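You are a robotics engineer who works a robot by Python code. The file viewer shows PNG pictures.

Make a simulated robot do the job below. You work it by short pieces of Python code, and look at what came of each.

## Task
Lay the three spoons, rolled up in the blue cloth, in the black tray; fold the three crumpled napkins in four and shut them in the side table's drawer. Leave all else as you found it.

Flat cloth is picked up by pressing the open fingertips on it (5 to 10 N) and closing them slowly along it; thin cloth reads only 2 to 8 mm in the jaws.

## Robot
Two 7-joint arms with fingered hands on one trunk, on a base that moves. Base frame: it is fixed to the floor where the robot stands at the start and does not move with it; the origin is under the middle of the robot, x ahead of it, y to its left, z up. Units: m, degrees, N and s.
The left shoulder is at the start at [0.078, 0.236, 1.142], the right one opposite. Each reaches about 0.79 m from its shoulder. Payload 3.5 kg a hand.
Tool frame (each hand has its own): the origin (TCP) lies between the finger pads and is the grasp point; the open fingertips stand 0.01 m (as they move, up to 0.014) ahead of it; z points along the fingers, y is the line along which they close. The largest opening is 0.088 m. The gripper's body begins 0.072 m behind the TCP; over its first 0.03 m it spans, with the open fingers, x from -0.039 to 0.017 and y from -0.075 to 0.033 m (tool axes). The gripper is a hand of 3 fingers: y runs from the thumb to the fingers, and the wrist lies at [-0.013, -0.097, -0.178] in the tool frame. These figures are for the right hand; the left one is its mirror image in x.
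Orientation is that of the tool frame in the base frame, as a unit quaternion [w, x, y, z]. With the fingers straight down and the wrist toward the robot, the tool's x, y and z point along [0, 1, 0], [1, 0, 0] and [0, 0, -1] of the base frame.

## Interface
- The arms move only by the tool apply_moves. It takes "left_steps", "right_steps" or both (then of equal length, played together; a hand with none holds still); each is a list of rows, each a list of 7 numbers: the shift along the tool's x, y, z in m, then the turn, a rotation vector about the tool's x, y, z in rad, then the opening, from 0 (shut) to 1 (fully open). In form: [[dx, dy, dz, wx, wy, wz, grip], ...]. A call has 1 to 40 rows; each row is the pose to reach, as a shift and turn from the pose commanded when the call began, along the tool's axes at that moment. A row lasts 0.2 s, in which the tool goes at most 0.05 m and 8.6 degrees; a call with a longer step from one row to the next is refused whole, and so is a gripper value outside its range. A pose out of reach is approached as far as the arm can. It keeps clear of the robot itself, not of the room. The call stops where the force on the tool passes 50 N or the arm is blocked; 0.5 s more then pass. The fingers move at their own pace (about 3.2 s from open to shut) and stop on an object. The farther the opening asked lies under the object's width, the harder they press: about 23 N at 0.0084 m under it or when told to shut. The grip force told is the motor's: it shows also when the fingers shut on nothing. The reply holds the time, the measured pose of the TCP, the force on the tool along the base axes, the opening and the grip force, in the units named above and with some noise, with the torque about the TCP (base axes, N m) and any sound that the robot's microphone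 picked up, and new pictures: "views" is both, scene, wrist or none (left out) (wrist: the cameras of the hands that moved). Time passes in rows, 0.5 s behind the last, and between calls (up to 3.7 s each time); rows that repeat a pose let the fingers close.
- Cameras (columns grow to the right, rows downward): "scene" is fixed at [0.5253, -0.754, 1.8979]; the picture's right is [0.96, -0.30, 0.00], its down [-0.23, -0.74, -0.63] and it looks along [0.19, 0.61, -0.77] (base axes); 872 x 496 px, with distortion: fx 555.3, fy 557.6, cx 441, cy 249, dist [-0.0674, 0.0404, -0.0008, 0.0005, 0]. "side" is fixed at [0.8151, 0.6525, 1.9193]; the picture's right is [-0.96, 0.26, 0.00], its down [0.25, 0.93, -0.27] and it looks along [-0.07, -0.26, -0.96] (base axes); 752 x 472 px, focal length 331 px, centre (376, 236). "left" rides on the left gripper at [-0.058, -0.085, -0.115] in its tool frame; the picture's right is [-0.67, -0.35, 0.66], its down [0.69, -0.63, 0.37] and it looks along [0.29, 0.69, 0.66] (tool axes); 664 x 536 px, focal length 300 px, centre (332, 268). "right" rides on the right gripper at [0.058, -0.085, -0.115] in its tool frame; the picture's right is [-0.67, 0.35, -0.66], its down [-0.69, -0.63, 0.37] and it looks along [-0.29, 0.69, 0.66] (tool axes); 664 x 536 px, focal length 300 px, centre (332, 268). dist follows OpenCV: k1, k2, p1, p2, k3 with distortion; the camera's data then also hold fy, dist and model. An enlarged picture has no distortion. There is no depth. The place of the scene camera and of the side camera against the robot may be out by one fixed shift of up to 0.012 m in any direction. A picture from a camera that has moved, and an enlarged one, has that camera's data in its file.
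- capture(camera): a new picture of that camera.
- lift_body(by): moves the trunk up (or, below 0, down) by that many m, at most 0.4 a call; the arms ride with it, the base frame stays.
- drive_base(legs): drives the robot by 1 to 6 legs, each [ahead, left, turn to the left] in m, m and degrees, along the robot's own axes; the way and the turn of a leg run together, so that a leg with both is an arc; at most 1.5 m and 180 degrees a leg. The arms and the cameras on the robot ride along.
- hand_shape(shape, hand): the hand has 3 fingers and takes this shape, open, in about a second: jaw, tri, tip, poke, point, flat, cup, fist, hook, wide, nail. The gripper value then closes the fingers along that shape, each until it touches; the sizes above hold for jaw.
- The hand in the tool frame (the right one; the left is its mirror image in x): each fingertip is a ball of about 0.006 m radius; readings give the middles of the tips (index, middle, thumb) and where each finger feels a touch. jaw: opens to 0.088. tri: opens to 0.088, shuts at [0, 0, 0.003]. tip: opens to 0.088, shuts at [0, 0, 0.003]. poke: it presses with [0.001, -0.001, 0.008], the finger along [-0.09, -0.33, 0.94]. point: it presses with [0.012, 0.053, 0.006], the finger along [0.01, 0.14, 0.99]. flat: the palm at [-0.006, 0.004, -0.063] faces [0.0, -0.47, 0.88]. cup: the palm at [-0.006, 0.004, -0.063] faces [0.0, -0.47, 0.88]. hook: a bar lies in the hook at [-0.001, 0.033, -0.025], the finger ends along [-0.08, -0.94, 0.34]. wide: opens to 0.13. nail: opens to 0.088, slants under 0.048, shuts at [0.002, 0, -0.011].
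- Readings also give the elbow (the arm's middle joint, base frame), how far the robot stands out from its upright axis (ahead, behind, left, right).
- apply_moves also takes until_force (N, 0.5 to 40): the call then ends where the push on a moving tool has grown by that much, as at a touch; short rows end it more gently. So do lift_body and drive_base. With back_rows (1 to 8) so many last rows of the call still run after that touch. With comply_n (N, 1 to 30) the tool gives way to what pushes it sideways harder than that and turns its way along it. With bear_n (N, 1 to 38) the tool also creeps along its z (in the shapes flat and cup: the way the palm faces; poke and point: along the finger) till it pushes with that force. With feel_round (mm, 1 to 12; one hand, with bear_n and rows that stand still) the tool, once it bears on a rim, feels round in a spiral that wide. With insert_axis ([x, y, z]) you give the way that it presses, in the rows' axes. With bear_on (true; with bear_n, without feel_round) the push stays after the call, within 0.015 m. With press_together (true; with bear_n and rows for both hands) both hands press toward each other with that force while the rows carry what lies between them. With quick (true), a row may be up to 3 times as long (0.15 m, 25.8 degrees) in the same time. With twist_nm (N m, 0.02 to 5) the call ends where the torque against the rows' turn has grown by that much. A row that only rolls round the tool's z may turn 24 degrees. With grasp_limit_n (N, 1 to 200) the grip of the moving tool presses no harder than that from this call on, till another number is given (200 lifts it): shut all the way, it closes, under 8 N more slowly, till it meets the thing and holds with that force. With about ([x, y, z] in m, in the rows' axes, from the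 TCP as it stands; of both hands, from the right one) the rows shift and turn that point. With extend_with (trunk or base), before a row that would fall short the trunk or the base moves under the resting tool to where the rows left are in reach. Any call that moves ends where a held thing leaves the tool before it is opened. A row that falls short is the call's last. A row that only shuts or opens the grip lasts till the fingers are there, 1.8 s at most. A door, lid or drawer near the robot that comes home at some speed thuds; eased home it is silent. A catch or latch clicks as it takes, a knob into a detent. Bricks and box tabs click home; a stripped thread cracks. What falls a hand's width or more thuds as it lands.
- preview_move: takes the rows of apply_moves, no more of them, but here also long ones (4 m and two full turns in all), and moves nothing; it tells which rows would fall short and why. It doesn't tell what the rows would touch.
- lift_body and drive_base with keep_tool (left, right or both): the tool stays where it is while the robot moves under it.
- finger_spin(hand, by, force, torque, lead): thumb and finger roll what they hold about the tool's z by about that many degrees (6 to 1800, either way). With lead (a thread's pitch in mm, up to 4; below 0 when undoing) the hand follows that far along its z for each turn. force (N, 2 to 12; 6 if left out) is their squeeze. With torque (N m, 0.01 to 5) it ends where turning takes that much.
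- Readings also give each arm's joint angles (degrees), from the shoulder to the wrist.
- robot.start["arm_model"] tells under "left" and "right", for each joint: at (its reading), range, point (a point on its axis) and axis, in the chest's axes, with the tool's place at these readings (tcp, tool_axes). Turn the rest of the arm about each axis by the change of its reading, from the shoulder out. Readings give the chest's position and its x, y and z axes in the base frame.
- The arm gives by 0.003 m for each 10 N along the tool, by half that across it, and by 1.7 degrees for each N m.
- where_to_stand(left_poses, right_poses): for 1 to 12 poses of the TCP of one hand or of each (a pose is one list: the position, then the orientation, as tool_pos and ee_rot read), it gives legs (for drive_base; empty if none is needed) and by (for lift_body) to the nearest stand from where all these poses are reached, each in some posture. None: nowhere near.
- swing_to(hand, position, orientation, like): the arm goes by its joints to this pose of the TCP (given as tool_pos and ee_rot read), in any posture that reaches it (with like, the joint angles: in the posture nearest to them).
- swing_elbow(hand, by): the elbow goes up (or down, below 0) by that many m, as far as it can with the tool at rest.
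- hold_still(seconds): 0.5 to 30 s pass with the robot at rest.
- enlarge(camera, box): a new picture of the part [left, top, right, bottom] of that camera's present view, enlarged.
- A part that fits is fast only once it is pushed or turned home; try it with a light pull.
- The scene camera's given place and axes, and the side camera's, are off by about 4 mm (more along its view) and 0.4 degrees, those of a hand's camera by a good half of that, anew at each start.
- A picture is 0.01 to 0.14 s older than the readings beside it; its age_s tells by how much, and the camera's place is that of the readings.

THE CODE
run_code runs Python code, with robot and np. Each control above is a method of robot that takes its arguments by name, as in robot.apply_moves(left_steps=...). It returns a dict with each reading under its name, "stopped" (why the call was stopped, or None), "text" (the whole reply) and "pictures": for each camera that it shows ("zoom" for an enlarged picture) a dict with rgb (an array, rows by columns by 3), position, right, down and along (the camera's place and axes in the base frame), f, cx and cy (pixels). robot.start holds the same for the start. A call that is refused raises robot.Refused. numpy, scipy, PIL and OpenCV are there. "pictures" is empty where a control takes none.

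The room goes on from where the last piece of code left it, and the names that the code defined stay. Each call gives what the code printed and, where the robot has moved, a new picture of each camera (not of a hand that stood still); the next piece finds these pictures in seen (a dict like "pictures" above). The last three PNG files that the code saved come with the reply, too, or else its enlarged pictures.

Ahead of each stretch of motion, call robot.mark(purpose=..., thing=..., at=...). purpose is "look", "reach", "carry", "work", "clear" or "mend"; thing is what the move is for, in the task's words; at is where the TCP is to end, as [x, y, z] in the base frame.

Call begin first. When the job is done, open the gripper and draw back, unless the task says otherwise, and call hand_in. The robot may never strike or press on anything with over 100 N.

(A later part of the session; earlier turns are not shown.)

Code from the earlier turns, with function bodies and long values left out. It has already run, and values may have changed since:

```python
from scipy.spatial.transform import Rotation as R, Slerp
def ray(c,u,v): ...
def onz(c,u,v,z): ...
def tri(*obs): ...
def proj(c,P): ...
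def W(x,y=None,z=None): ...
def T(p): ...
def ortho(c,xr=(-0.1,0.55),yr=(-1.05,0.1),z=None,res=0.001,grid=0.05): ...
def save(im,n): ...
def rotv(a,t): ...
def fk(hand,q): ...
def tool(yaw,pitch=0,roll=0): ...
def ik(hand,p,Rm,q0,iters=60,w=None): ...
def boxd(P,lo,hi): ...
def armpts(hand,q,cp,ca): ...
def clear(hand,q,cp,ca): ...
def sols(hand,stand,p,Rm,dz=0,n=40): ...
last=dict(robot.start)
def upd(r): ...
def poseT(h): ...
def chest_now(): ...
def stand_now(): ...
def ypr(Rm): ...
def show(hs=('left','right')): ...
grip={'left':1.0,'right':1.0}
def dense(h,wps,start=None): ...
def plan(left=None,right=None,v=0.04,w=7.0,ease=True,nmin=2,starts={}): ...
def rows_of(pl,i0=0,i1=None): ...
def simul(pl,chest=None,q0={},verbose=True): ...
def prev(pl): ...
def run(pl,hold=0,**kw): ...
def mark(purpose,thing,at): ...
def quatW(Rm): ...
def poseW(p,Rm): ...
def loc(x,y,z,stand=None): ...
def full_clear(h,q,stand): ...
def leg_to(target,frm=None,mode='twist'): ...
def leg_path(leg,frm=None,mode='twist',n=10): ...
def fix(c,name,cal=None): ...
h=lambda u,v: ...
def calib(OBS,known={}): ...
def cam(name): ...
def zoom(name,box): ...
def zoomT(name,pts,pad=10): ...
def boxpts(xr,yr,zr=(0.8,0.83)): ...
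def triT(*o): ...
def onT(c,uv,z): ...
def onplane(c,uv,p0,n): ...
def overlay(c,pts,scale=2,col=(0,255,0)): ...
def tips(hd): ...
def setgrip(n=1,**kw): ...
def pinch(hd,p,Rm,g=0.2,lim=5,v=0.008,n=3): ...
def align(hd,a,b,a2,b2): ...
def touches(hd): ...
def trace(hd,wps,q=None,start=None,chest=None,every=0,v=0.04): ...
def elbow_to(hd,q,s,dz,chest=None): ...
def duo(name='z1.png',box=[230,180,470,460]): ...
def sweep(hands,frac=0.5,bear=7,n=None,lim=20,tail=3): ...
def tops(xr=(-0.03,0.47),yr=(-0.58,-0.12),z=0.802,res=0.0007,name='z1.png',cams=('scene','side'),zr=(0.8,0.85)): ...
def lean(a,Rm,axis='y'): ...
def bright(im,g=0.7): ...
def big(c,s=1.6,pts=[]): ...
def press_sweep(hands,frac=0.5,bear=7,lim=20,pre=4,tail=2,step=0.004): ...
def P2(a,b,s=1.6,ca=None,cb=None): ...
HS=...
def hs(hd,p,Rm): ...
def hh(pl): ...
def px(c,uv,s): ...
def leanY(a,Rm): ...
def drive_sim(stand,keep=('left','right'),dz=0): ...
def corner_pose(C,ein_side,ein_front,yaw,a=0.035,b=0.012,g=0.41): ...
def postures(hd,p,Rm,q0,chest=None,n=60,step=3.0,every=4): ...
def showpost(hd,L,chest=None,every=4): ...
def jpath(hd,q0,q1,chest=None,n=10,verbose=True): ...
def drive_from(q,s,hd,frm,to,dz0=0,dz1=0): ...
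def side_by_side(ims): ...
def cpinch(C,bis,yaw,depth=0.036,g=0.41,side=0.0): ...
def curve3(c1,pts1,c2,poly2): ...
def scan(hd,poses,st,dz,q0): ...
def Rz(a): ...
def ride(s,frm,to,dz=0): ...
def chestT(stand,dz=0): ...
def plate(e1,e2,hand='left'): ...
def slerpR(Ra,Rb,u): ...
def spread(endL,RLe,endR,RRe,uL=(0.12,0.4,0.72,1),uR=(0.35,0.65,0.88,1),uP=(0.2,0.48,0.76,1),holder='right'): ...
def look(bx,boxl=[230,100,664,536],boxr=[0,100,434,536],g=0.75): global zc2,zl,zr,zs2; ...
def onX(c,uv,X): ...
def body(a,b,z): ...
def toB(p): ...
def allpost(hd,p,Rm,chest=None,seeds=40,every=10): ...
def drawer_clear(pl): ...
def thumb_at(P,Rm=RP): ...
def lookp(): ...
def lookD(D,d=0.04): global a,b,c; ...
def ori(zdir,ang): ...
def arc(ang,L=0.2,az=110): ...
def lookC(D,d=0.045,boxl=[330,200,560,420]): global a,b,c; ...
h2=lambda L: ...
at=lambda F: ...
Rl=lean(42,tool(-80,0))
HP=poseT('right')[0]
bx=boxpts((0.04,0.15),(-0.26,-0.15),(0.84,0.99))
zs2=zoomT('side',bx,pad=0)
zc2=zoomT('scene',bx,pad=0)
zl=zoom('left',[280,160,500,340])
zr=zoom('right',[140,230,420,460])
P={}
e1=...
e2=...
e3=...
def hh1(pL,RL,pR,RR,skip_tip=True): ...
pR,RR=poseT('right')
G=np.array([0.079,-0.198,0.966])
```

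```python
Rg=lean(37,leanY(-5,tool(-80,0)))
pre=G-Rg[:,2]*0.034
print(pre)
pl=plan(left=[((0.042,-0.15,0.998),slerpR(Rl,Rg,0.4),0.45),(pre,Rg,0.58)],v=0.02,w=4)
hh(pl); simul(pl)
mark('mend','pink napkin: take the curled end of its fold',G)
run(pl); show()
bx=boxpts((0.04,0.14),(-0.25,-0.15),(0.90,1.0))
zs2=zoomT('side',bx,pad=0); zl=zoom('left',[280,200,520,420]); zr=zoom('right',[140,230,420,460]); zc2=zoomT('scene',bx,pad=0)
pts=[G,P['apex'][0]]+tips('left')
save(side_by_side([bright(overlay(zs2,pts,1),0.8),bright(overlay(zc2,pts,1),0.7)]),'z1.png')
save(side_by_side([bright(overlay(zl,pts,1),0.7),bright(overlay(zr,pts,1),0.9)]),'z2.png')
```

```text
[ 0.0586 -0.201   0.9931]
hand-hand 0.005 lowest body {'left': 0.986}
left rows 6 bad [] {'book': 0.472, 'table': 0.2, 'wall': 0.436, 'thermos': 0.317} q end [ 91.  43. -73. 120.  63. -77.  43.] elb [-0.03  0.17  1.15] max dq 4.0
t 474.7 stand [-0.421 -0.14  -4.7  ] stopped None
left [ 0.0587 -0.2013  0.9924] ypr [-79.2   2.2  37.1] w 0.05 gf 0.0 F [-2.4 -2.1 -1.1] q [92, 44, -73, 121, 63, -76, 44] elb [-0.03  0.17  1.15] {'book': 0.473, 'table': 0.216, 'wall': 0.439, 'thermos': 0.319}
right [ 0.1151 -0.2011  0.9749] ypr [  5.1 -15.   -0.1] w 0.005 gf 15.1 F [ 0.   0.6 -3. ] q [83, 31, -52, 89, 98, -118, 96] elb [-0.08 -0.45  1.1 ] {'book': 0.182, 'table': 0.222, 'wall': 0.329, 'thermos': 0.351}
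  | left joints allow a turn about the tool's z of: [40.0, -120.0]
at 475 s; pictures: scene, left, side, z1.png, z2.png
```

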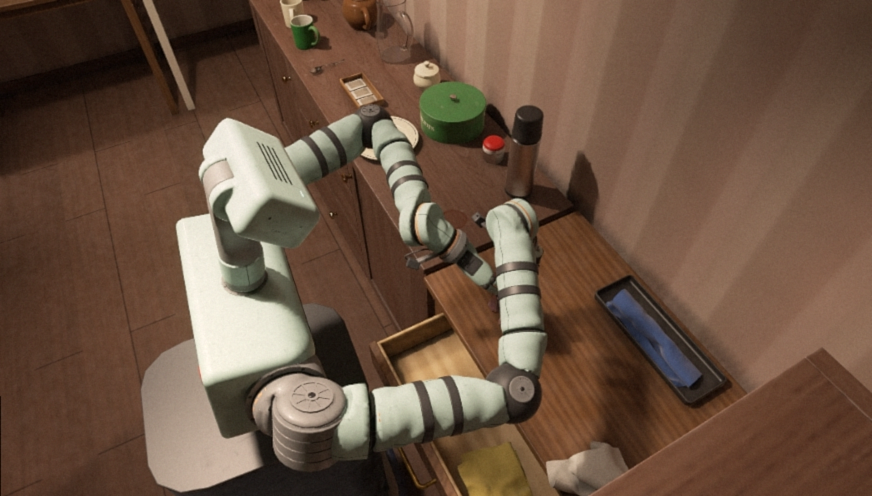

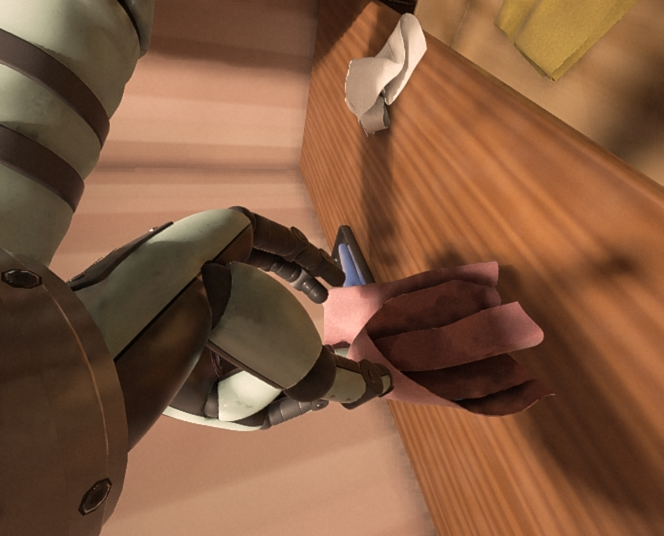

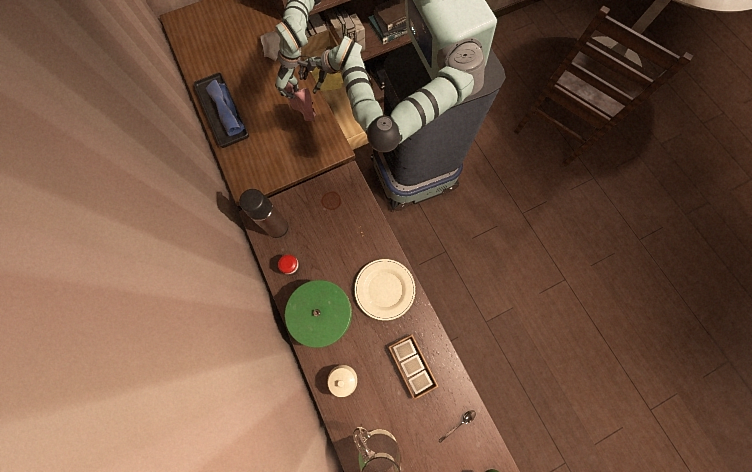

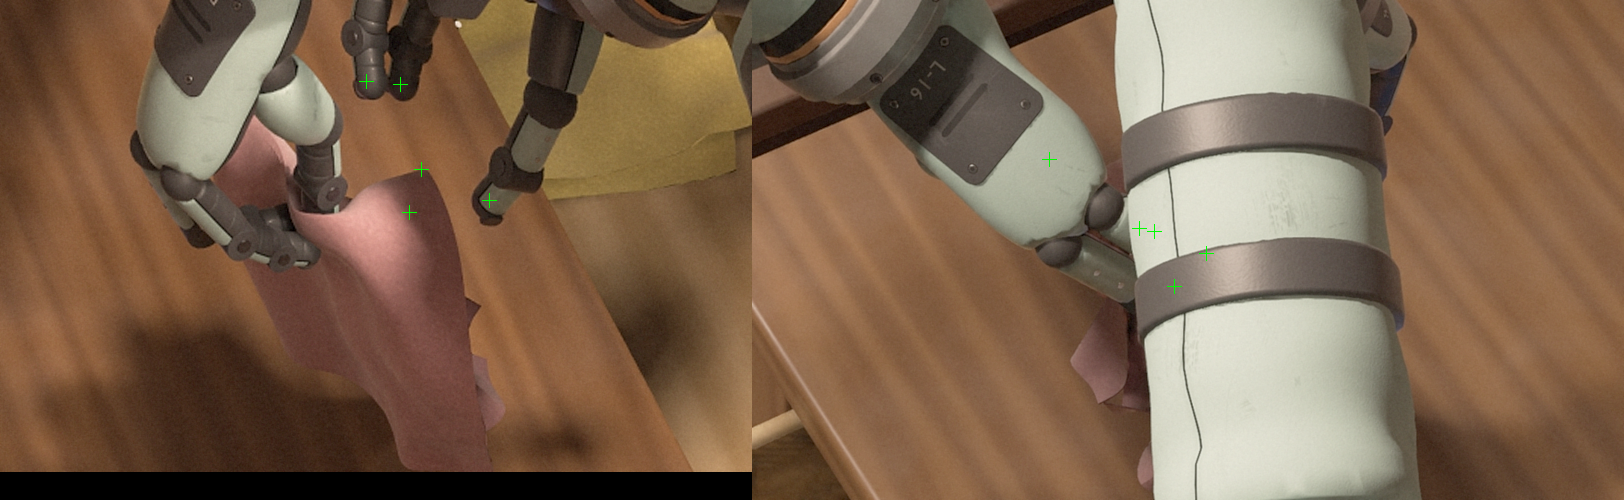

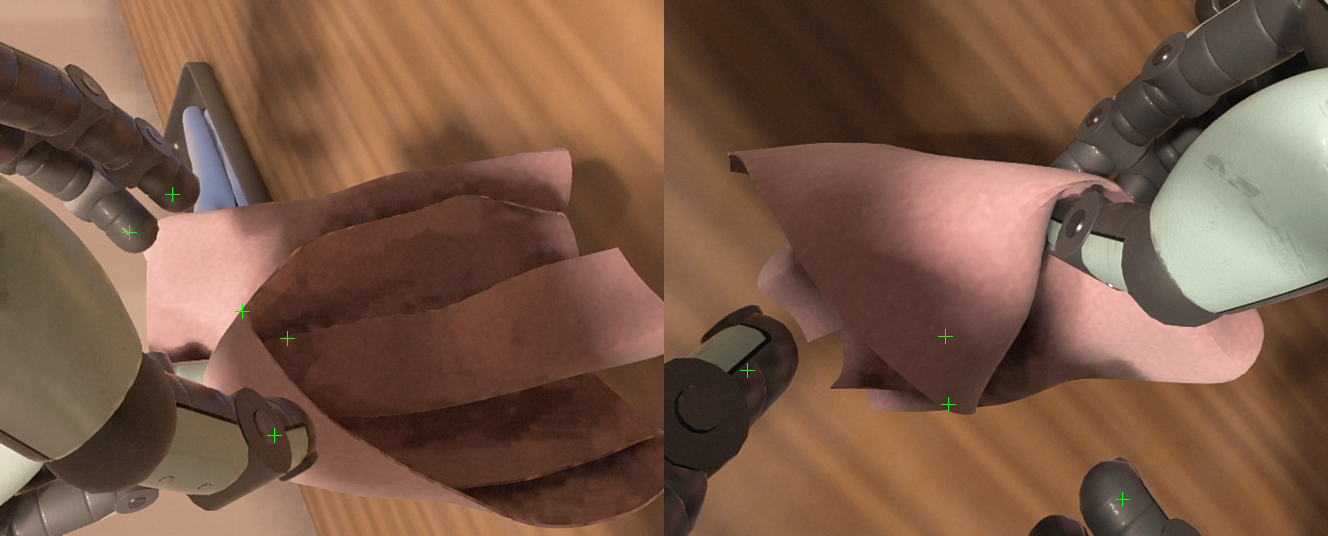

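```python
show()
c_=cam('left'); print(T(c_['position']), T(zl['position']), grip, G, pre)
save(side_by_side([c_['rgb'],cam('right')['rgb']]),'z1.png')
```

```text
t 474.7 stand [-0.421 -0.14  -4.7  ] stopped None
left [ 0.0587 -0.2013  0.9924] ypr [-79.2   2.2  37.1] w 0.05 gf 0.0 F [-2.4 -2.1 -1.1] q [92, 44, -73, 121, 63, -76, 44] elb [-0.03  0.17  1.15] {'book': 0.473, 'table': 0.216, 'wall': 0.439, 'thermos': 0.319}
right [ 0.1151 -0.2011  0.9749] ypr [  5.1 -15.   -0.1] w 0.005 gf 15.1 F [ 0.   0.6 -3. ] q [83, 31, -52, 89, 98, -118, 96] elb [-0.08 -0.45  1.1 ] {'book': 0.182, 'table': 0.222, 'wall': 0.329, 'thermos': 0.351}
  | left joints allow a turn about the tool's z of: [40.0, -120.0]
[-0.0713 -0.1362  1.0457] [-0.0713 -0.1362  1.0457] {'left': 0.58, 'right': 0.0} [ 0.079 -0.198  0.966] [ 0.0586 -0.201   0.9931]
at 475 s; pictures: z1.png
```

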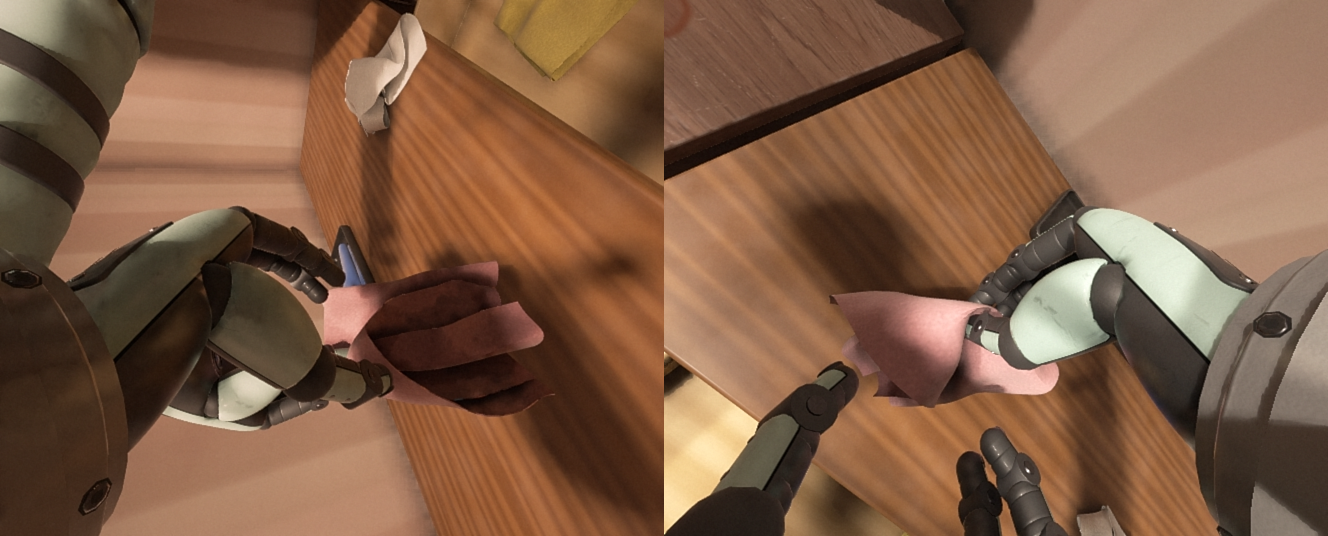

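```python
G=np.array([0.081,-0.199,0.965])
print(hh1(G,Rg,*poseT('right')))
mark('mend','pink napkin: take the curled end of its fold',G)
pl=plan(left=[(G,Rg,0.52)],v=0.012,w=4); rw=rows_of(pl); e=rw['left_steps'][-1][:6]
rw['left_steps']+=[e+[0.0]]*3
r=upd(robot.apply_moves(**rw,grasp_limit_n=13)); grip['left']=0; show()
bx=boxpts((0.04,0.14),(-0.25,-0.15),(0.87,1.0))
zs2=zoomT('side',bx,pad=0); zl=zoom('left',[280,200,600,460]); zr=zoom('right',[140,230,420,460]); zc2=zoomT('scene',bx,pad=0)
save(side_by_side([bright(zs2['rgb'],0.8),bright(zc2['rgb'],0.7)]),'z1.png')
save(side_by_side([bright(zl['rgb'],0.7),bright(zr['rgb'],0.9)]),'z2.png')
```

```text
(0.011, (2, 4))
t 479.0 stand [-0.421 -0.14  -4.7  ] stopped None
left [ 0.0809 -0.1986  0.9652] ypr [-78.9   2.2  37.1] w 0.0 gf 13.0 F [-3.  -1.4 -1.4] q [88, 43, -75, 117, 58, -72, 40] elb [-0.04  0.17  1.13] {'book': 0.478, 'table': 0.188, 'wall': 0.417, 'thermos': 0.315}
right [ 0.1151 -0.2011  0.9749] ypr [  5.1 -15.   -0.1] w 0.005 gf 15.4 F [ 0.   0.6 -3. ] q [83, 31, -52, 89, 98, -118, 96] elb [-0.08 -0.45  1.1 ] {'book': 0.182, 'table': 0.222, 'wall': 0.329, 'thermos': 0.351}
  | left joints allow a turn about the tool's z of: [10.0, -120.0]
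at 479 s; pictures: scene, left, side, z1.png, z2.png
```

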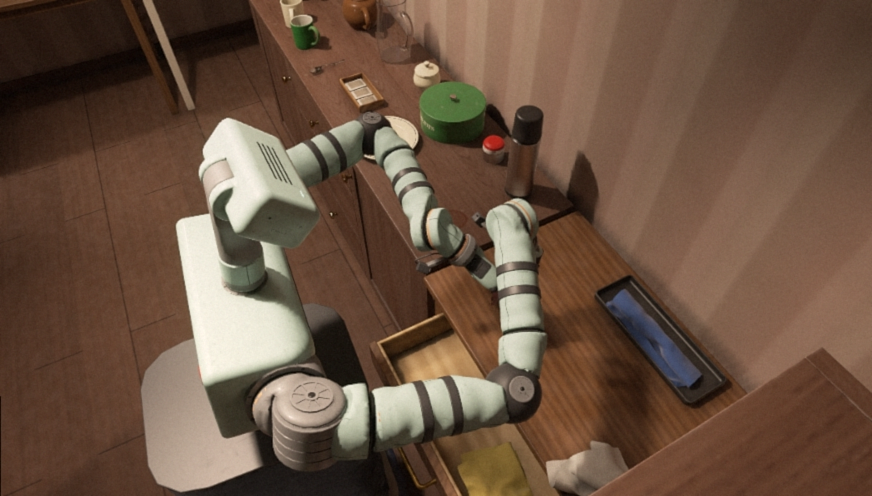

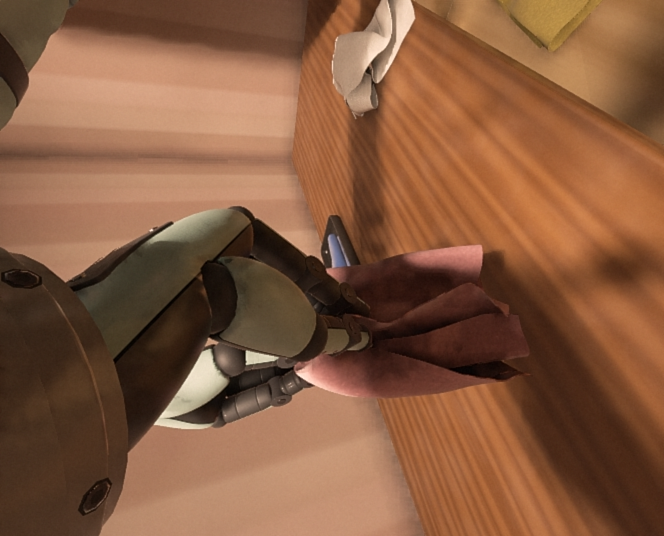

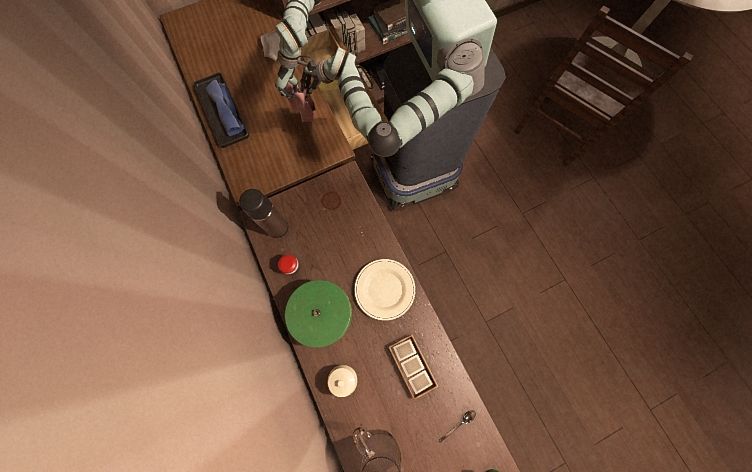

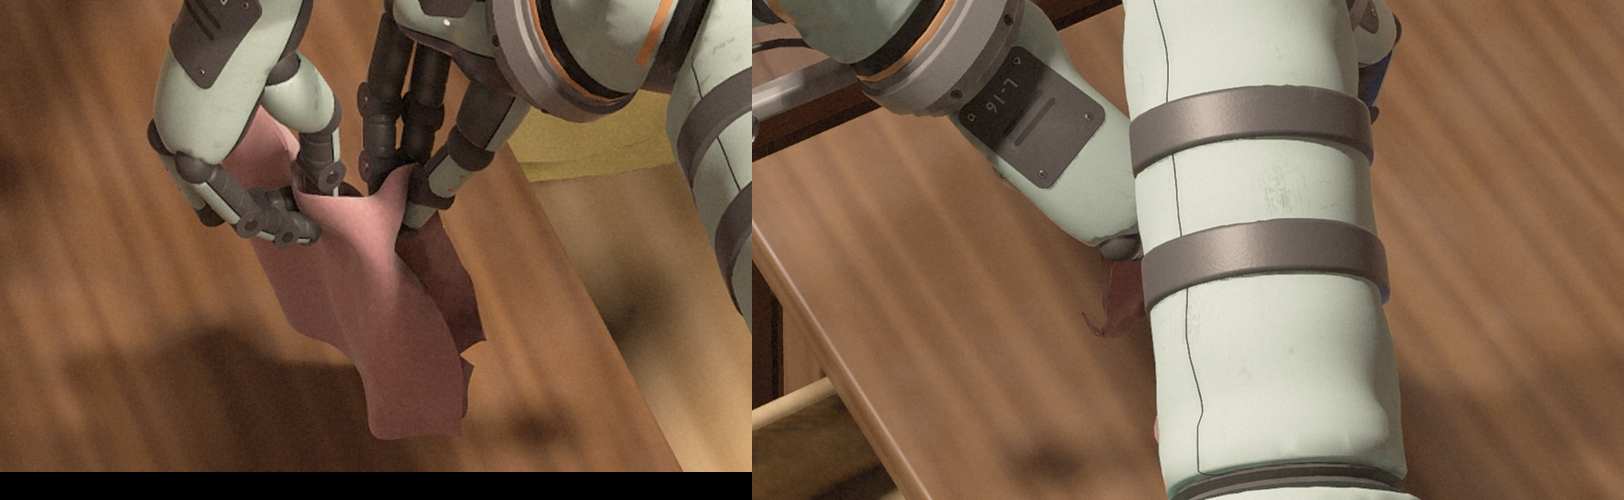

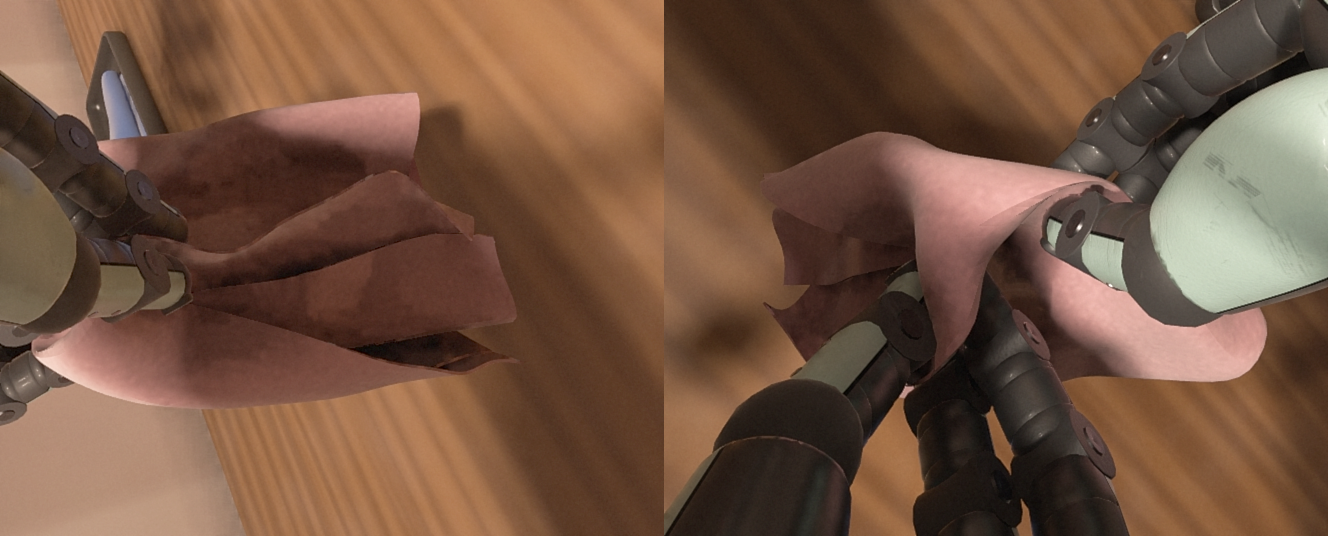

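```python
pL,RL=poseT('left'); pR,RR=poseT('right')
def pair(c,aL=24,aR=-18,sep=0.043,yL=-88,yR=88,dz=-0.004,ly=0,ry=0):
    c=np.array(c,float)
    return (c+[-sep/2,0,dz],leanY(ly,lean(aL,tool(yL,0))),0),(c+[sep/2,0,0],leanY(ry,lean(aR,tool(yR,0))),0)
l1,r1=pair((0.085,-0.19,0.985))
wl=[(pL+(l1[0]-pL)*u,slerpR(RL,l1[1],a),0) for u,a in ((0.3,0.0),(0.65,0.3),(1,1))]
wr=[(pR+(r1[0]-pR)*u,slerpR(RR,r1[1],a),0) for u,a in ((0.3,0.33),(0.65,0.7),(1,1))]
pl=plan(left=wl,right=wr,v=0.02,w=6); hh(pl); res=simul(pl)
print([hh1(pl['left'][0][i],pl['left'][1][i].as_matrix(),pl['right'][0][i],pl['right'][1][i].as_matrix())[0] for i in range(len(pl['left'][0]))])
path=[(0.0,-0.18,0.975),(-0.085,-0.17,0.93),(-0.092,-0.16,0.83),(-0.092,-0.19,0.795),(-0.092,-0.26,0.77),(-0.092,-0.33,0.745),(-0.092,-0.385,0.73)]
W_=[pair(c) for c in path]
pl2=plan(left=wl+[w[0] for w in W_],right=wr+[w[1] for w in W_],v=0.025,w=6); hh(pl2); simul(pl2); drawer_clear(pl2)
print([ (j['range']) for j in robot.start['arm_model']['left']['joints']] if 'joints' in robot.start['arm_model']['left'] else robot.start['arm_model']['left'].keys())
```

```text
hand-hand 0.004 lowest body {'left': 0.97, 'right': 0.978}
left rows 16 bad [] {'book': 0.477, 'table': 0.186, 'wall': 0.406, 'thermos': 0.314} q end [ 92.  49. -73. 113.  82. -58.  17.] elb [-0.04  0.19  1.16] max dq 4.0
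right rows 16 bad [] {'book': 0.174, 'table': 0.202, 'wall': 0.255, 'thermos': 0.349} q end [  79.   20.  -30.   57.  132. -123.    3.] elb [-0.07 -0.41  1.07] max dq 7.0
[0.011, 0.01, 0.008, 0.006, 0.004, 0.004, 0.004, 0.004, 0.005, 0.007, 0.01, 0.013, 0.016, 0.02, 0.024, 0.027, 0.029]
hand-hand 0.004 lowest body {'left': 0.734, 'right': 0.74}
left rows 37 bad [21, 22, 23, 24] {'book': 0.295, 'table': 0.111, 'wall': 0.408, 'thermos': 0.314} q end [ 67.  -3. -91.  83.  33. -64.  46.] elb [-0.11 -0.02  0.96] max dq 8.0
right rows 37 bad [] {'book': 0.08, 'table': -0.002, 'wall': 0.256, 'thermos': 0.349} q end [  24.   38.  -19.   91.  119. -115.  -23.] elb [-0.28 -0.56  0.9 ] max dq 11.0
drawer/table clearance {'left': -0.003, 'right': 0.016}
dict_keys(['at', 'range', 'point', 'axis', 'slides', 'tcp', 'tool_axes'])
at 479 s; pictures: none, as the robot has not moved
```

```python
print(robot.start['arm_model']['left']['range'],robot.start['arm_model']['right']['range'])
def detail(pl,every=2,q0={}):
    cp,ca=chest_now()
    for h,(pp,rr,gg) in pl.items():
        q=np.array(q0.get(h,last[h+'_joint angles']),float)
        for i in range(len(pp)):
            q,ok=ik(h,ca.T@(pp[i]-cp),ca.T@rr[i].as_matrix(),q); c,pts=clear(h,q,cp,ca)
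            if i%every==0 or i==len(pp)-1 or not ok: print(h[0],i,pp[i].round(3),q.round(0),'ok' if ok else 'BAD','elb',pts[3].round(2),'wr',pts[5].round(2),c['book'],c['table'])
detail(pl2,3)
```

```text
[[-66.0, 170.0], [-23.0, 147.0], [-147.0, 147.0], [2.0, 144.0], [-164.0, 164.0], [-164.0, 164.0], [-172.0, 172.0]] [[-66.0, 170.0], [-23.0, 147.0], [-147.0, 147.0], [2.0, 144.0], [-164.0, 164.0], [-164.0, 164.0], [-172.0, 172.0]]
l 0 [ 0.081 -0.199  0.965] [ 88.  43. -75. 116.  57. -71.  39.] ok elb [-0.03  0.17  1.13] wr [-0.03 -0.12  1.11] 0.477 0.186
l 3 [ 0.078 -0.197  0.968] [ 88.  43. -75. 117.  58. -72.  39.] ok elb [-0.03  0.17  1.13] wr [-0.04 -0.12  1.11] 0.478 0.188
l 6 [ 0.075 -0.196  0.971] [ 88.  44. -74. 118.  59. -71.  39.] ok elb [-0.04  0.17  1.13] wr [-0.04 -0.11  1.12] 0.479 0.192
l 9 [ 0.071 -0.194  0.974] [ 89.  45. -74. 117.  63. -69.  36.] ok elb [-0.04  0.18  1.14] wr [-0.03 -0.11  1.12] 0.483 0.197
l 12 [ 0.068 -0.192  0.978] [ 90.  47. -73. 116.  71. -63.  28.] ok elb [-0.04  0.19  1.15] wr [-0.02 -0.1   1.14] 0.488 0.205
l 15 [ 0.061 -0.19   0.981] [ 91.  49. -73. 113.  82. -58.  17.] ok elb [-0.04  0.19  1.16] wr [-0.   -0.09  1.15] 0.494 0.213
l 18 [-0.017 -0.18   0.972] [ 91.  50. -74. 130.  73. -66.  37.] ok elb [-0.04  0.2   1.16] wr [-0.08 -0.08  1.14] 0.5 0.21
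l 21 [-0.094 -0.173  0.942] [ 87.  46. -78. 142.  64. -79.  56.] BAD elb [-0.04  0.19  1.13] wr [-0.15 -0.08  1.11] 0.506 0.206
l 22 [-0.106 -0.17   0.927] [ 84.  44. -79. 142.  60. -82.  59.] BAD elb [-0.04  0.18  1.11] wr [-0.16 -0.08  1.09] 0.506 0.193
l 23 [-0.109 -0.167  0.908] [ 80.  44. -81. 142.  56. -83.  58.] BAD elb [-0.04  0.19  1.09] wr [-0.16 -0.07  1.07] 0.51 0.179
l 24 [-0.111 -0.164  0.882] [ 75.  43. -84. 142.  50. -82.  56.] BAD elb [-0.05  0.19  1.07] wr [-0.17 -0.07  1.05] 0.515 0.166
l 27 [-0.113 -0.169  0.808] [ 65.  40. -90. 135.  34. -76.  52.] ok elb [-0.07  0.19  1.01] wr [-0.18 -0.07  0.97] 0.511 0.131
l 30 [-0.113 -0.236  0.774] [ 65.  26. -91. 121.  33. -75.  52.] ok elb [-0.07  0.13  0.98] wr [-0.18 -0.14  0.94] 0.444 0.118
l 33 [-0.113 -0.307  0.749] [ 65.  12. -91. 104.  33. -72.  50.] ok elb [-0.09  0.06  0.96] wr [-0.18 -0.21  0.92] 0.373 0.112
l 36 [-0.113 -0.375  0.728] [ 67.  -1. -91.  86.  33. -65.  47.] ok elb [-0.11 -0.01  0.96] wr [-0.18 -0.28  0.89] 0.305 0.111
l 37 [-0.113 -0.385  0.726] [ 67.  -3. -91.  83.  33. -64.  46.] ok elb [-0.11 -0.02  0.96] wr [-0.18 -0.29  0.89] 0.295 0.111
r 0 [ 0.115 -0.201  0.975] [  83.   31.  -51.   88.   98. -117.   94.] ok elb [-0.08 -0.45  1.09] wr [ 0.07 -0.22  1.17] 0.183 0.22
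r 3 [ 0.114 -0.199  0.976] [  79.   31.  -46.   88.   98. -112.   77.] ok elb [-0.08 -0.46  1.08] wr [ 0.08 -0.24  1.17] 0.175 0.221
r 6 [ 0.112 -0.197  0.978] [  76.   29.  -39.   84.  102. -108.   54.] ok elb [-0.09 -0.46  1.06] wr [ 0.09 -0.26  1.17] 0.175 0.211
r 9 [ 0.11  -0.195  0.98 ] [  75.   27.  -34.   78.  111. -109.   34.] ok elb [-0.09 -0.45  1.05] wr [ 0.12 -0.28  1.16] 0.184 0.203
r 12 [ 0.109 -0.193  0.983] [  76.   24.  -31.   68.  121. -114.   16.] ok elb [-0.08 -0.43  1.06] wr [ 0.14 -0.29  1.16] 0.201 0.204
r 15 [ 0.105 -0.189  0.985] [  79.   20.  -30.   58.  132. -123.    3.] ok elb [-0.08 -0.41  1.07] wr [ 0.17 -0.29  1.15] 0.223 0.212
r 18 [ 0.026 -0.18   0.976] [  68.   26.  -32.   86.  132. -118.   17.] ok elb [-0.1  -0.46  1.02] wr [ 0.09 -0.28  1.14] 0.18 0.178
r 21 [-0.051 -0.173  0.946] [  58.   28.  -34.  106.  126. -113.   25.] ok elb [-0.13 -0.48  0.98] wr [ 0.01 -0.27  1.11] 0.157 0.159
r 24 [-0.068 -0.164  0.886] [  49.   24.  -36.  107.  116. -111.   20.] ok elb [-0.16 -0.47  0.93] wr [-0.   -0.26  1.05] 0.166 0.127
r 27 [-0.07  -0.169  0.812] [  40.   21.  -35.  102.  107. -109.    8.] ok elb [-0.2  -0.46  0.9 ] wr [-0.01 -0.27  0.98] 0.176 0.058
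r 30 [-0.07  -0.236  0.778] [  33.   27.  -31.  101.  110. -110.   -2.] ok elb [-0.24 -0.5   0.89] wr [-0.01 -0.33  0.94] 0.139 0.029
r 33 [-0.07  -0.307  0.753] [  28.   33.  -25.   98.  114. -112.  -12.] ok elb [-0.26 -0.53  0.89] wr [-0.01 -0.4   0.92] 0.106 0.012
r 36 [-0.07  -0.375  0.732] [  25.   37.  -20.   92.  118. -114.  -22.] ok elb [-0.28 -0.55  0.9 ] wr [-0.01 -0.47  0.9 ] 0.083 0.0
r 37 [-0.07  -0.385  0.73 ] [  24.   38.  -19.   91.  119. -115.  -23.] ok elb [-0.28 -0.56  0.9 ] wr [-0.01 -0.48  0.9 ] 0.08 -0.002
at 479 s; pictures: none, as the robot has not moved
```

```python
l1,r1=pair((0.06,-0.205,0.98))
wl=[];wr=[]
for u,s,aL_,aR_ in ((0.25,0.038,-0.25,0.33),(0.6,0.041,0.0,0.7),(1,0.043,1,1)):
    r_=pR+(r1[0]-pR)*u
    dzz=-0.010+0.006*u
    wr.append((r_,slerpR(RR,r1[1],aR_),0)); wl.append((r_+[-s,0.002*(1-u),dzz],slerpR(RL,l1[1],aL_) if aL_>=0 else lean(3,RL),0))
pl=plan(left=wl,right=wr,v=0.02,w=6); hh(pl); simul(pl)
print([hh1(pl['left'][0][i],pl['left'][1][i].as_matrix(),pl['right'][0][i],pl['right'][1][i].as_matrix()) for i in range(0,len(pl['left'][0]),2)])
mark('work','pink napkin: straighten its second fold',r1[0])
run(pl); show()
look(boxpts((0.0,0.16),(-0.27,-0.14),(0.84,1.0)),boxl=[250,130,664,500],boxr=[0,130,414,500])
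```

```text
hand-hand 0.006 lowest body {'left': 0.97, 'right': 0.978}
left rows 16 bad [] {'book': 0.47, 'table': 0.185, 'wall': 0.414, 'thermos': 0.313} q end [ 91.  46. -73. 116.  79. -62.  24.] elb [-0.04  0.18  1.15] max dq 5.0
right rows 16 bad [] {'book': 0.167, 'table': 0.196, 'wall': 0.28, 'thermos': 0.349} q end [  74.   25.  -31.   69.  134. -122.    7.] elb [-0.09 -0.44  1.05] max dq 7.0
[(0.011, (2, 4)), (0.008, (2, 4)), (0.006, (2, 4)), (0.006, (2, 4)), (0.008, (2, 4)), (0.011, (2, 4)), (0.017, (2, 4)), (0.024, (2, 4)), (0.029, (2, 4))]
t 483.7 stand [-0.421 -0.14  -4.7  ] stopped None
left [ 0.0385 -0.2054  0.9764] ypr [-88.2   0.5  24.1] w 0.0 gf 13.2 F [-2.6 -1.4 -0.3] q [91, 46, -72, 117, 79, -63, 25] elb [-0.04  0.18  1.15] {'book': 0.477, 'table': 0.211, 'wall': 0.435, 'thermos': 0.322}
right [ 0.0818 -0.204   0.9804] ypr [87.8 -0.8 17.9] w 0.005 gf 15.7 F [ 0.2 -1.2 -0.9] q [74, 25, -31, 70, 134, -121, 8] elb [-0.09 -0.45  1.05] {'book': 0.191, 'table': 0.199, 'wall': 0.284, 'thermos': 0.377}
  | left joints allow a turn about the tool's z of: [260.0, -90.0]
  | right joints allow a turn about the tool's z of: [160.0, -30.0]
at 484 s; pictures: scene, right, left, side, z1.png, z2.png
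```

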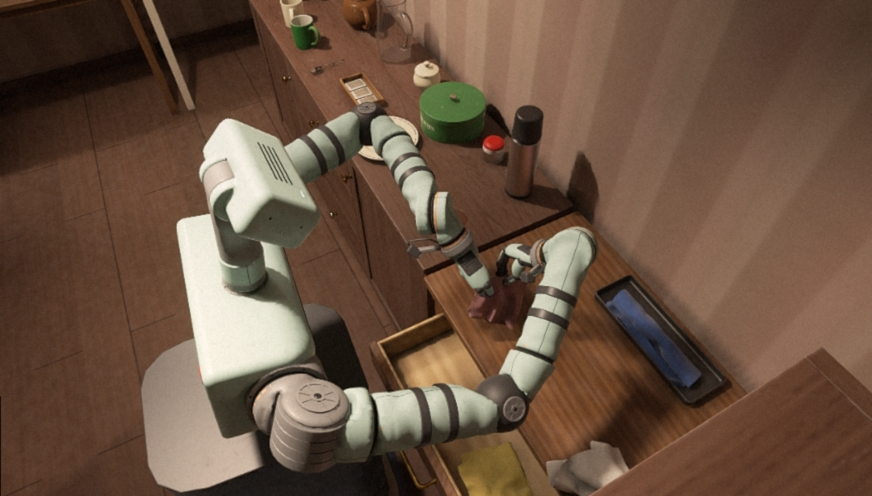

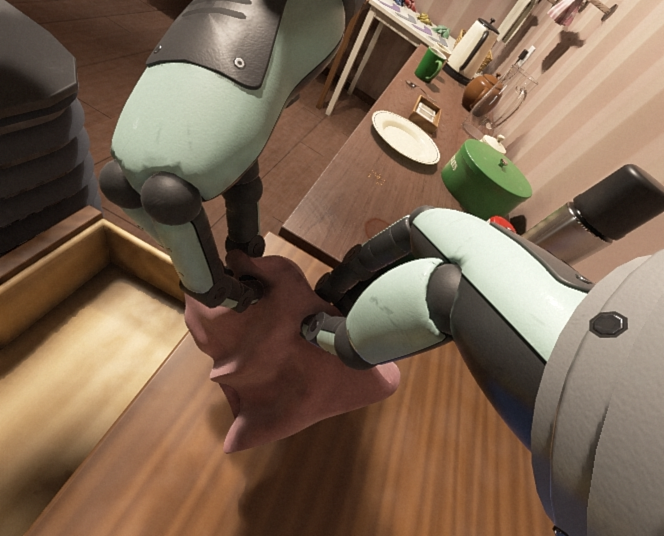

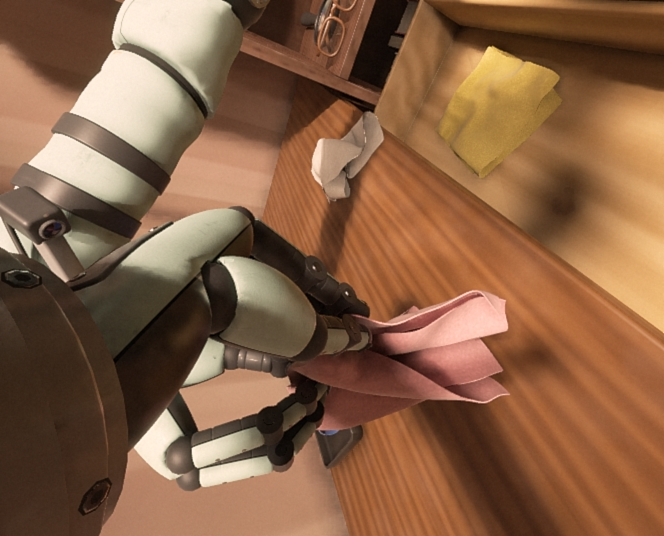

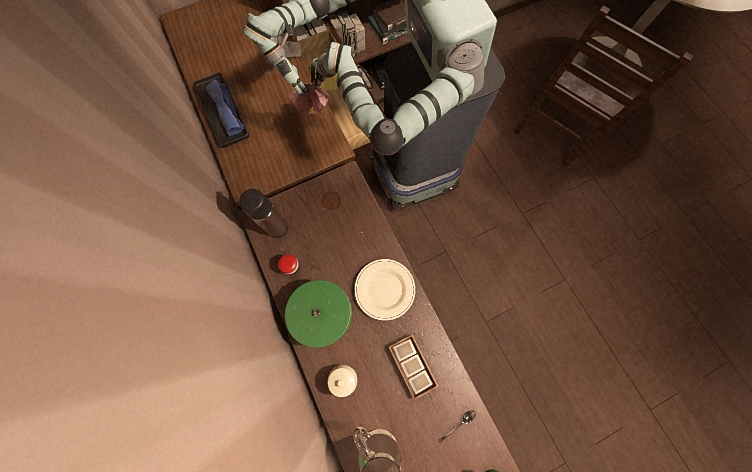

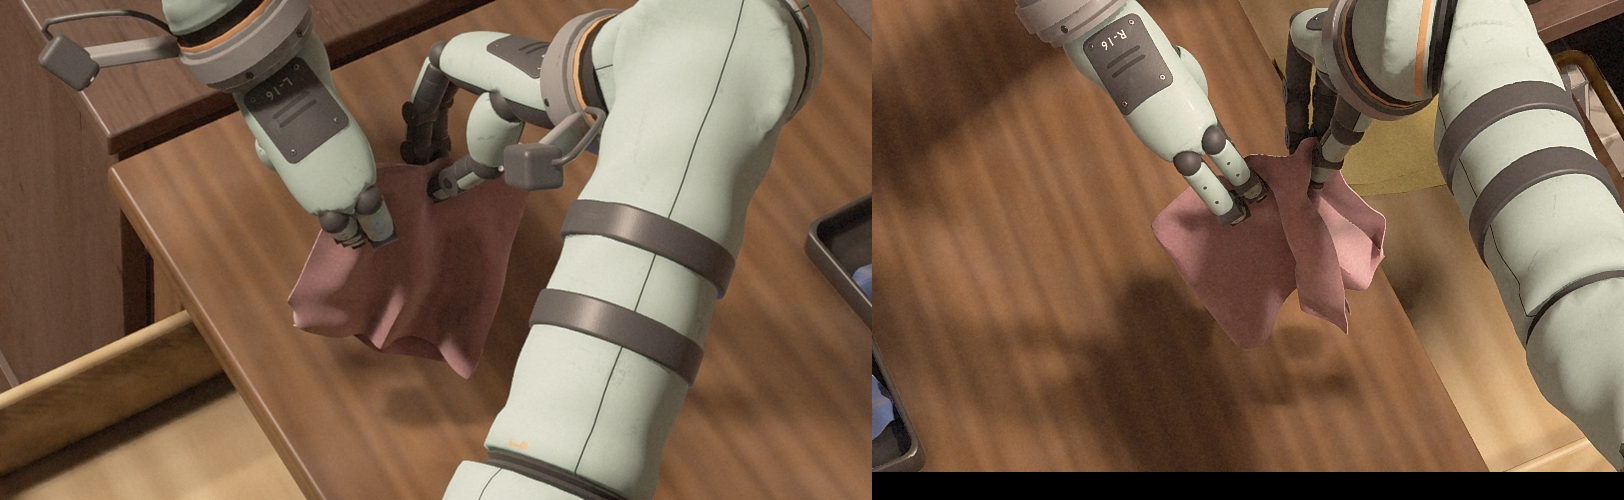

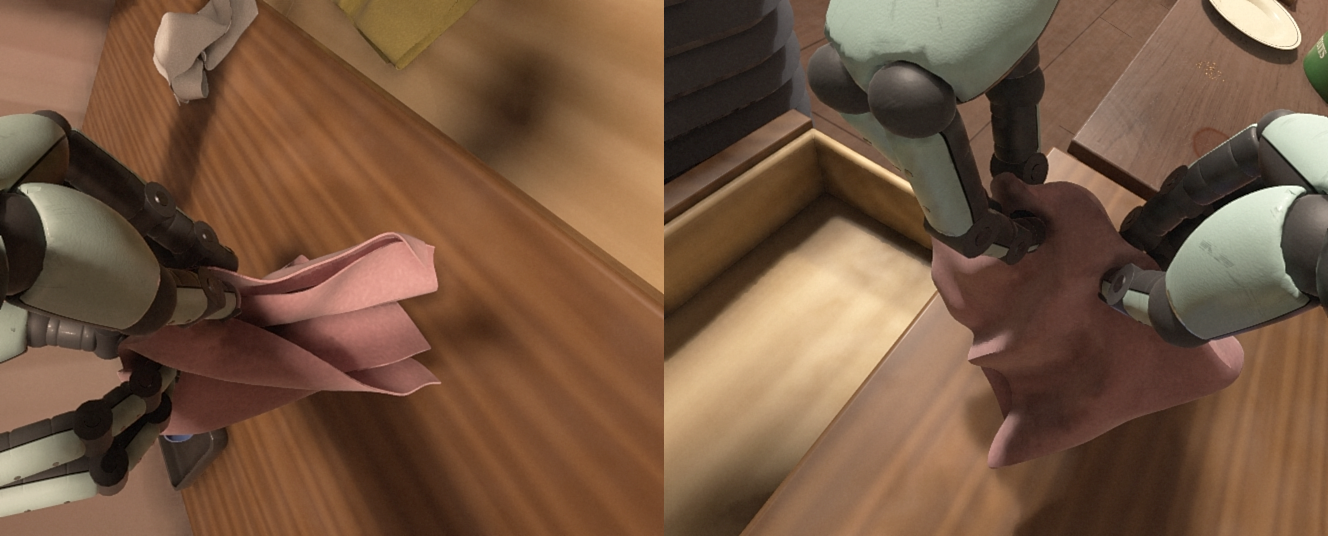

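```python
print('front -Y',triT((zc2,290,300),(zs2,513,255),(zl,435,247)))
print('back ridge',triT((zs2,280,230),(zr,579,355)))
print('back bottom -Y',triT((zc2,470,378),(zr,328,467)))
print('front +Y',triT((zs2,476,335),(zl,440,383)))
print('ridge bulge',triT((zs2,400,160),(zr,412,186)), triT((zl,122,345),(zr,412,186)))
print(tips('left'),tips('right'))
zl=zoom('left',[270,270,420,400]); zr=zoom('right',[170,210,370,380])
zs2=zoomT('side',boxpts((0.02,0.11),(-0.24,-0.17),(0.93,1.0)),pad=0)
save(side_by_side([bright(zl['rgb'],0.7),bright(zr['rgb'],0.6)]),'z2.png'); save(bright(zs2['rgb'],0.65),'z1.png')
print([l for l in last['text'].split('\n') if 'touch' in l or 'feel' in l])
```

```text
front -Y (array([ 0.0089, -0.1878,  0.8976]), [0.0034, 0.0023, 0.0051])
back ridge (array([ 0.1384, -0.2024,  0.9729]), [0.0011, 0.0011])
back bottom -Y (array([ 0.0827, -0.2543,  0.8646]), [0.0001, 0.0001])
front +Y (array([ 0.0518, -0.1598,  0.8764]), [0.0004, 0.0004])
ridge bulge (array([ 0.0571, -0.1951,  0.9983]), [0.0052, 0.0052]) (array([ 0.0537, -0.1954,  1.0028]), [0.0027, 0.0027])
[array([ 0.0332, -0.2083,  0.9707]), array([ 0.0458, -0.2037,  0.9756]), array([ 0.0405, -0.1975,  0.9728])] [array([ 0.0767, -0.1968,  0.9785]), array([ 0.0899, -0.1978,  0.9759]), array([ 0.0816, -0.2064,  0.9802])]
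[]
at 484 s; pictures: z2.png, z1.png
```

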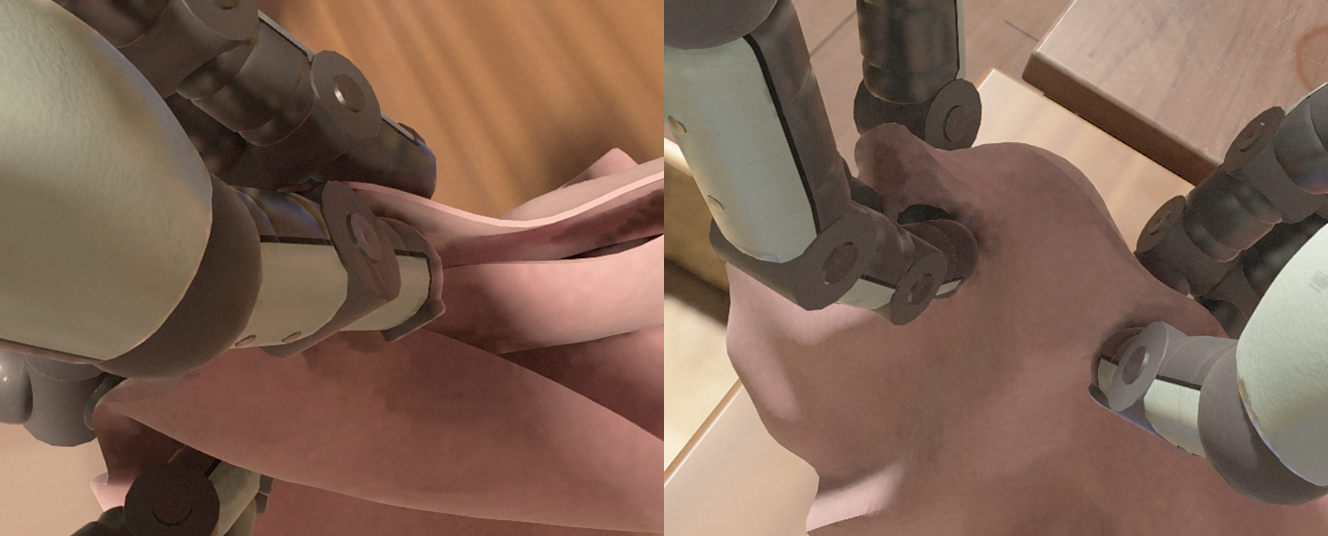

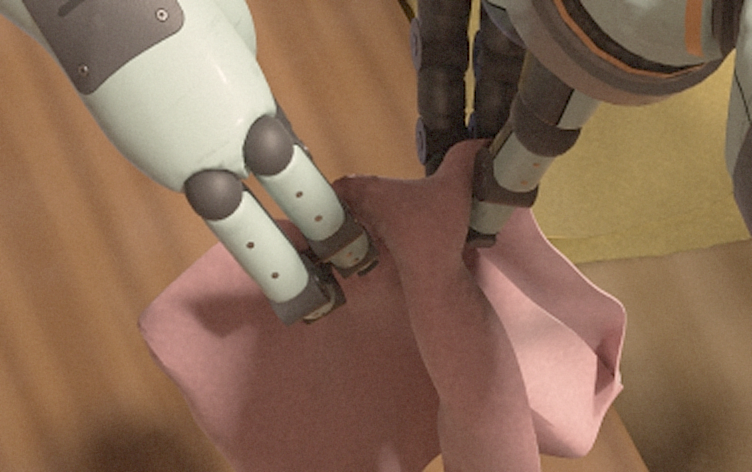

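```python
show()
def pr(c,**k):
    d=dict(aL=12,aR=-8,sep=0.049,dz=-0.002); d.update(k); return pair(c,**d)
W_=[pair((0.0,-0.21,0.975),aL=19,aR=-14,sep=0.046),pr((-0.072,-0.215,0.945),aL=14,aR=-10),pr((-0.0915,-0.205,0.885))]
pl=plan(left=[w[0] for w in W_],right=[w[1] for w in W_],v=0.022,w=5); hh(pl); simul(pl); drawer_clear(pl); detail(pl,5)
```

```text
t 483.7 stand [-0.421 -0.14  -4.7  ] stopped None
left [ 0.0385 -0.2054  0.9764] ypr [-88.2   0.5  24.1] w 0.0 gf 13.2 F [-2.6 -1.4 -0.3] q [91, 46, -72, 117, 79, -63, 25] elb [-0.04  0.18  1.15] {'book': 0.477, 'table': 0.211, 'wall': 0.435, 'thermos': 0.322}
right [ 0.0818 -0.204   0.9804] ypr [87.8 -0.8 17.9] w 0.005 gf 15.7 F [ 0.2 -1.2 -0.9] q [74, 25, -31, 70, 134, -121, 8] elb [-0.09 -0.45  1.05] {'book': 0.191, 'table': 0.199, 'wall': 0.284, 'thermos': 0.377}
  | left joints allow a turn about the tool's z of: [260.0, -90.0]
  | right joints allow a turn about the tool's z of: [160.0, -30.0]
hand-hand 0.015 lowest body {'left': 0.893, 'right': 0.896}
left rows 11 bad [] {'book': 0.465, 'table': 0.17, 'wall': 0.432, 'thermos': 0.306} q end [ 80.  38. -81. 134.  62. -72.  54.] elb [-0.04  0.16  1.08] max dq 5.0
right rows 11 bad [] {'book': 0.121, 'table': 0.133, 'wall': 0.28, 'thermos': 0.376} q end [  44.   30.  -31.  117.  112. -111.   15.] elb [-0.19 -0.5   0.93] max dq 8.0
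drawer/table clearance {'left': 0.129, 'right': 0.114}
l 0 [ 0.038 -0.205  0.976] [ 91.  46. -72. 116.  79. -63.  24.] ok elb [-0.04  0.18  1.15] wr [-0.03 -0.11  1.14] 0.476 0.208
l 5 [-0.054 -0.212  0.964] [ 92.  43. -74. 128.  78. -70.  44.] ok elb [-0.03  0.16  1.15] wr [-0.1  -0.12  1.14] 0.468 0.213
l 10 [-0.115 -0.207  0.893] [ 82.  38. -80. 134.  64. -73.  54.] ok elb [-0.04  0.16  1.09] wr [-0.14 -0.11  1.07] 0.473 0.178
l 11 [-0.116 -0.205  0.883] [ 80.  38. -81. 134.  62. -72.  54.] ok elb [-0.04  0.16  1.08] wr [-0.14 -0.11  1.06] 0.475 0.17
r 0 [ 0.082 -0.204  0.98 ] [  74.   25.  -31.   69.  134. -122.    8.] ok elb [-0.09 -0.44  1.05] wr [ 0.15 -0.3   1.15] 0.193 0.199
r 5 [-0.007 -0.212  0.968] [  61.   33.  -30.  102.  129. -115.   18.] ok elb [-0.13 -0.5   1.  ] wr [ 0.04 -0.31  1.14] 0.136 0.174
r 10 [-0.066 -0.207  0.895] [  45.   31.  -31.  117.  114. -111.   16.] ok elb [-0.18 -0.51  0.93] wr [-0.03 -0.3   1.07] 0.129 0.142
r 11 [-0.067 -0.205  0.885] [  44.   30.  -31.  117.  112. -111.   15.] ok elb [-0.19 -0.5   0.93] wr [-0.03 -0.3   1.06] 0.132 0.133
at 484 s; pictures: none, as the robot has not moved
```

```python
mark('carry','pink napkin into the drawer',(-0.067,-0.38,0.722))
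run(pl); show()
look(boxpts((-0.17,0.0),(-0.28,-0.13),(0.74,0.91)),boxl=[250,130,664,500],boxr=[0,130,414,500])
```

```text
t 487.0 stand [-0.421 -0.14  -4.7  ] stopped None
left [-0.1164 -0.2051  0.8831] ypr [-87.8   0.4  12. ] w 0.0 gf 12.8 F [ 0.4  0.1 -0.2] q [80, 38, -81, 135, 62, -73, 55] elb [-0.04  0.16  1.08] {'book': 0.476, 'table': 0.174, 'wall': 0.459, 'thermos': 0.31}
right [-0.0678 -0.205   0.8844] ypr [87.9 -0.3  8.1] w 0.005 gf 15.0 F [-1.8  0.6 -1. ] q [43, 29, -31, 118, 112, -113, 16] elb [-0.19 -0.5   0.92] {'book': 0.135, 'table': 0.136, 'wall': 0.445, 'thermos': 0.487}
  | left joints allow a turn about the tool's z of: [90.0, -60.0]
  | right joints allow a turn about the tool's z of: [70.0, -80.0]
at 487 s; pictures: scene, right, left, side, z1.png, z2.png
```

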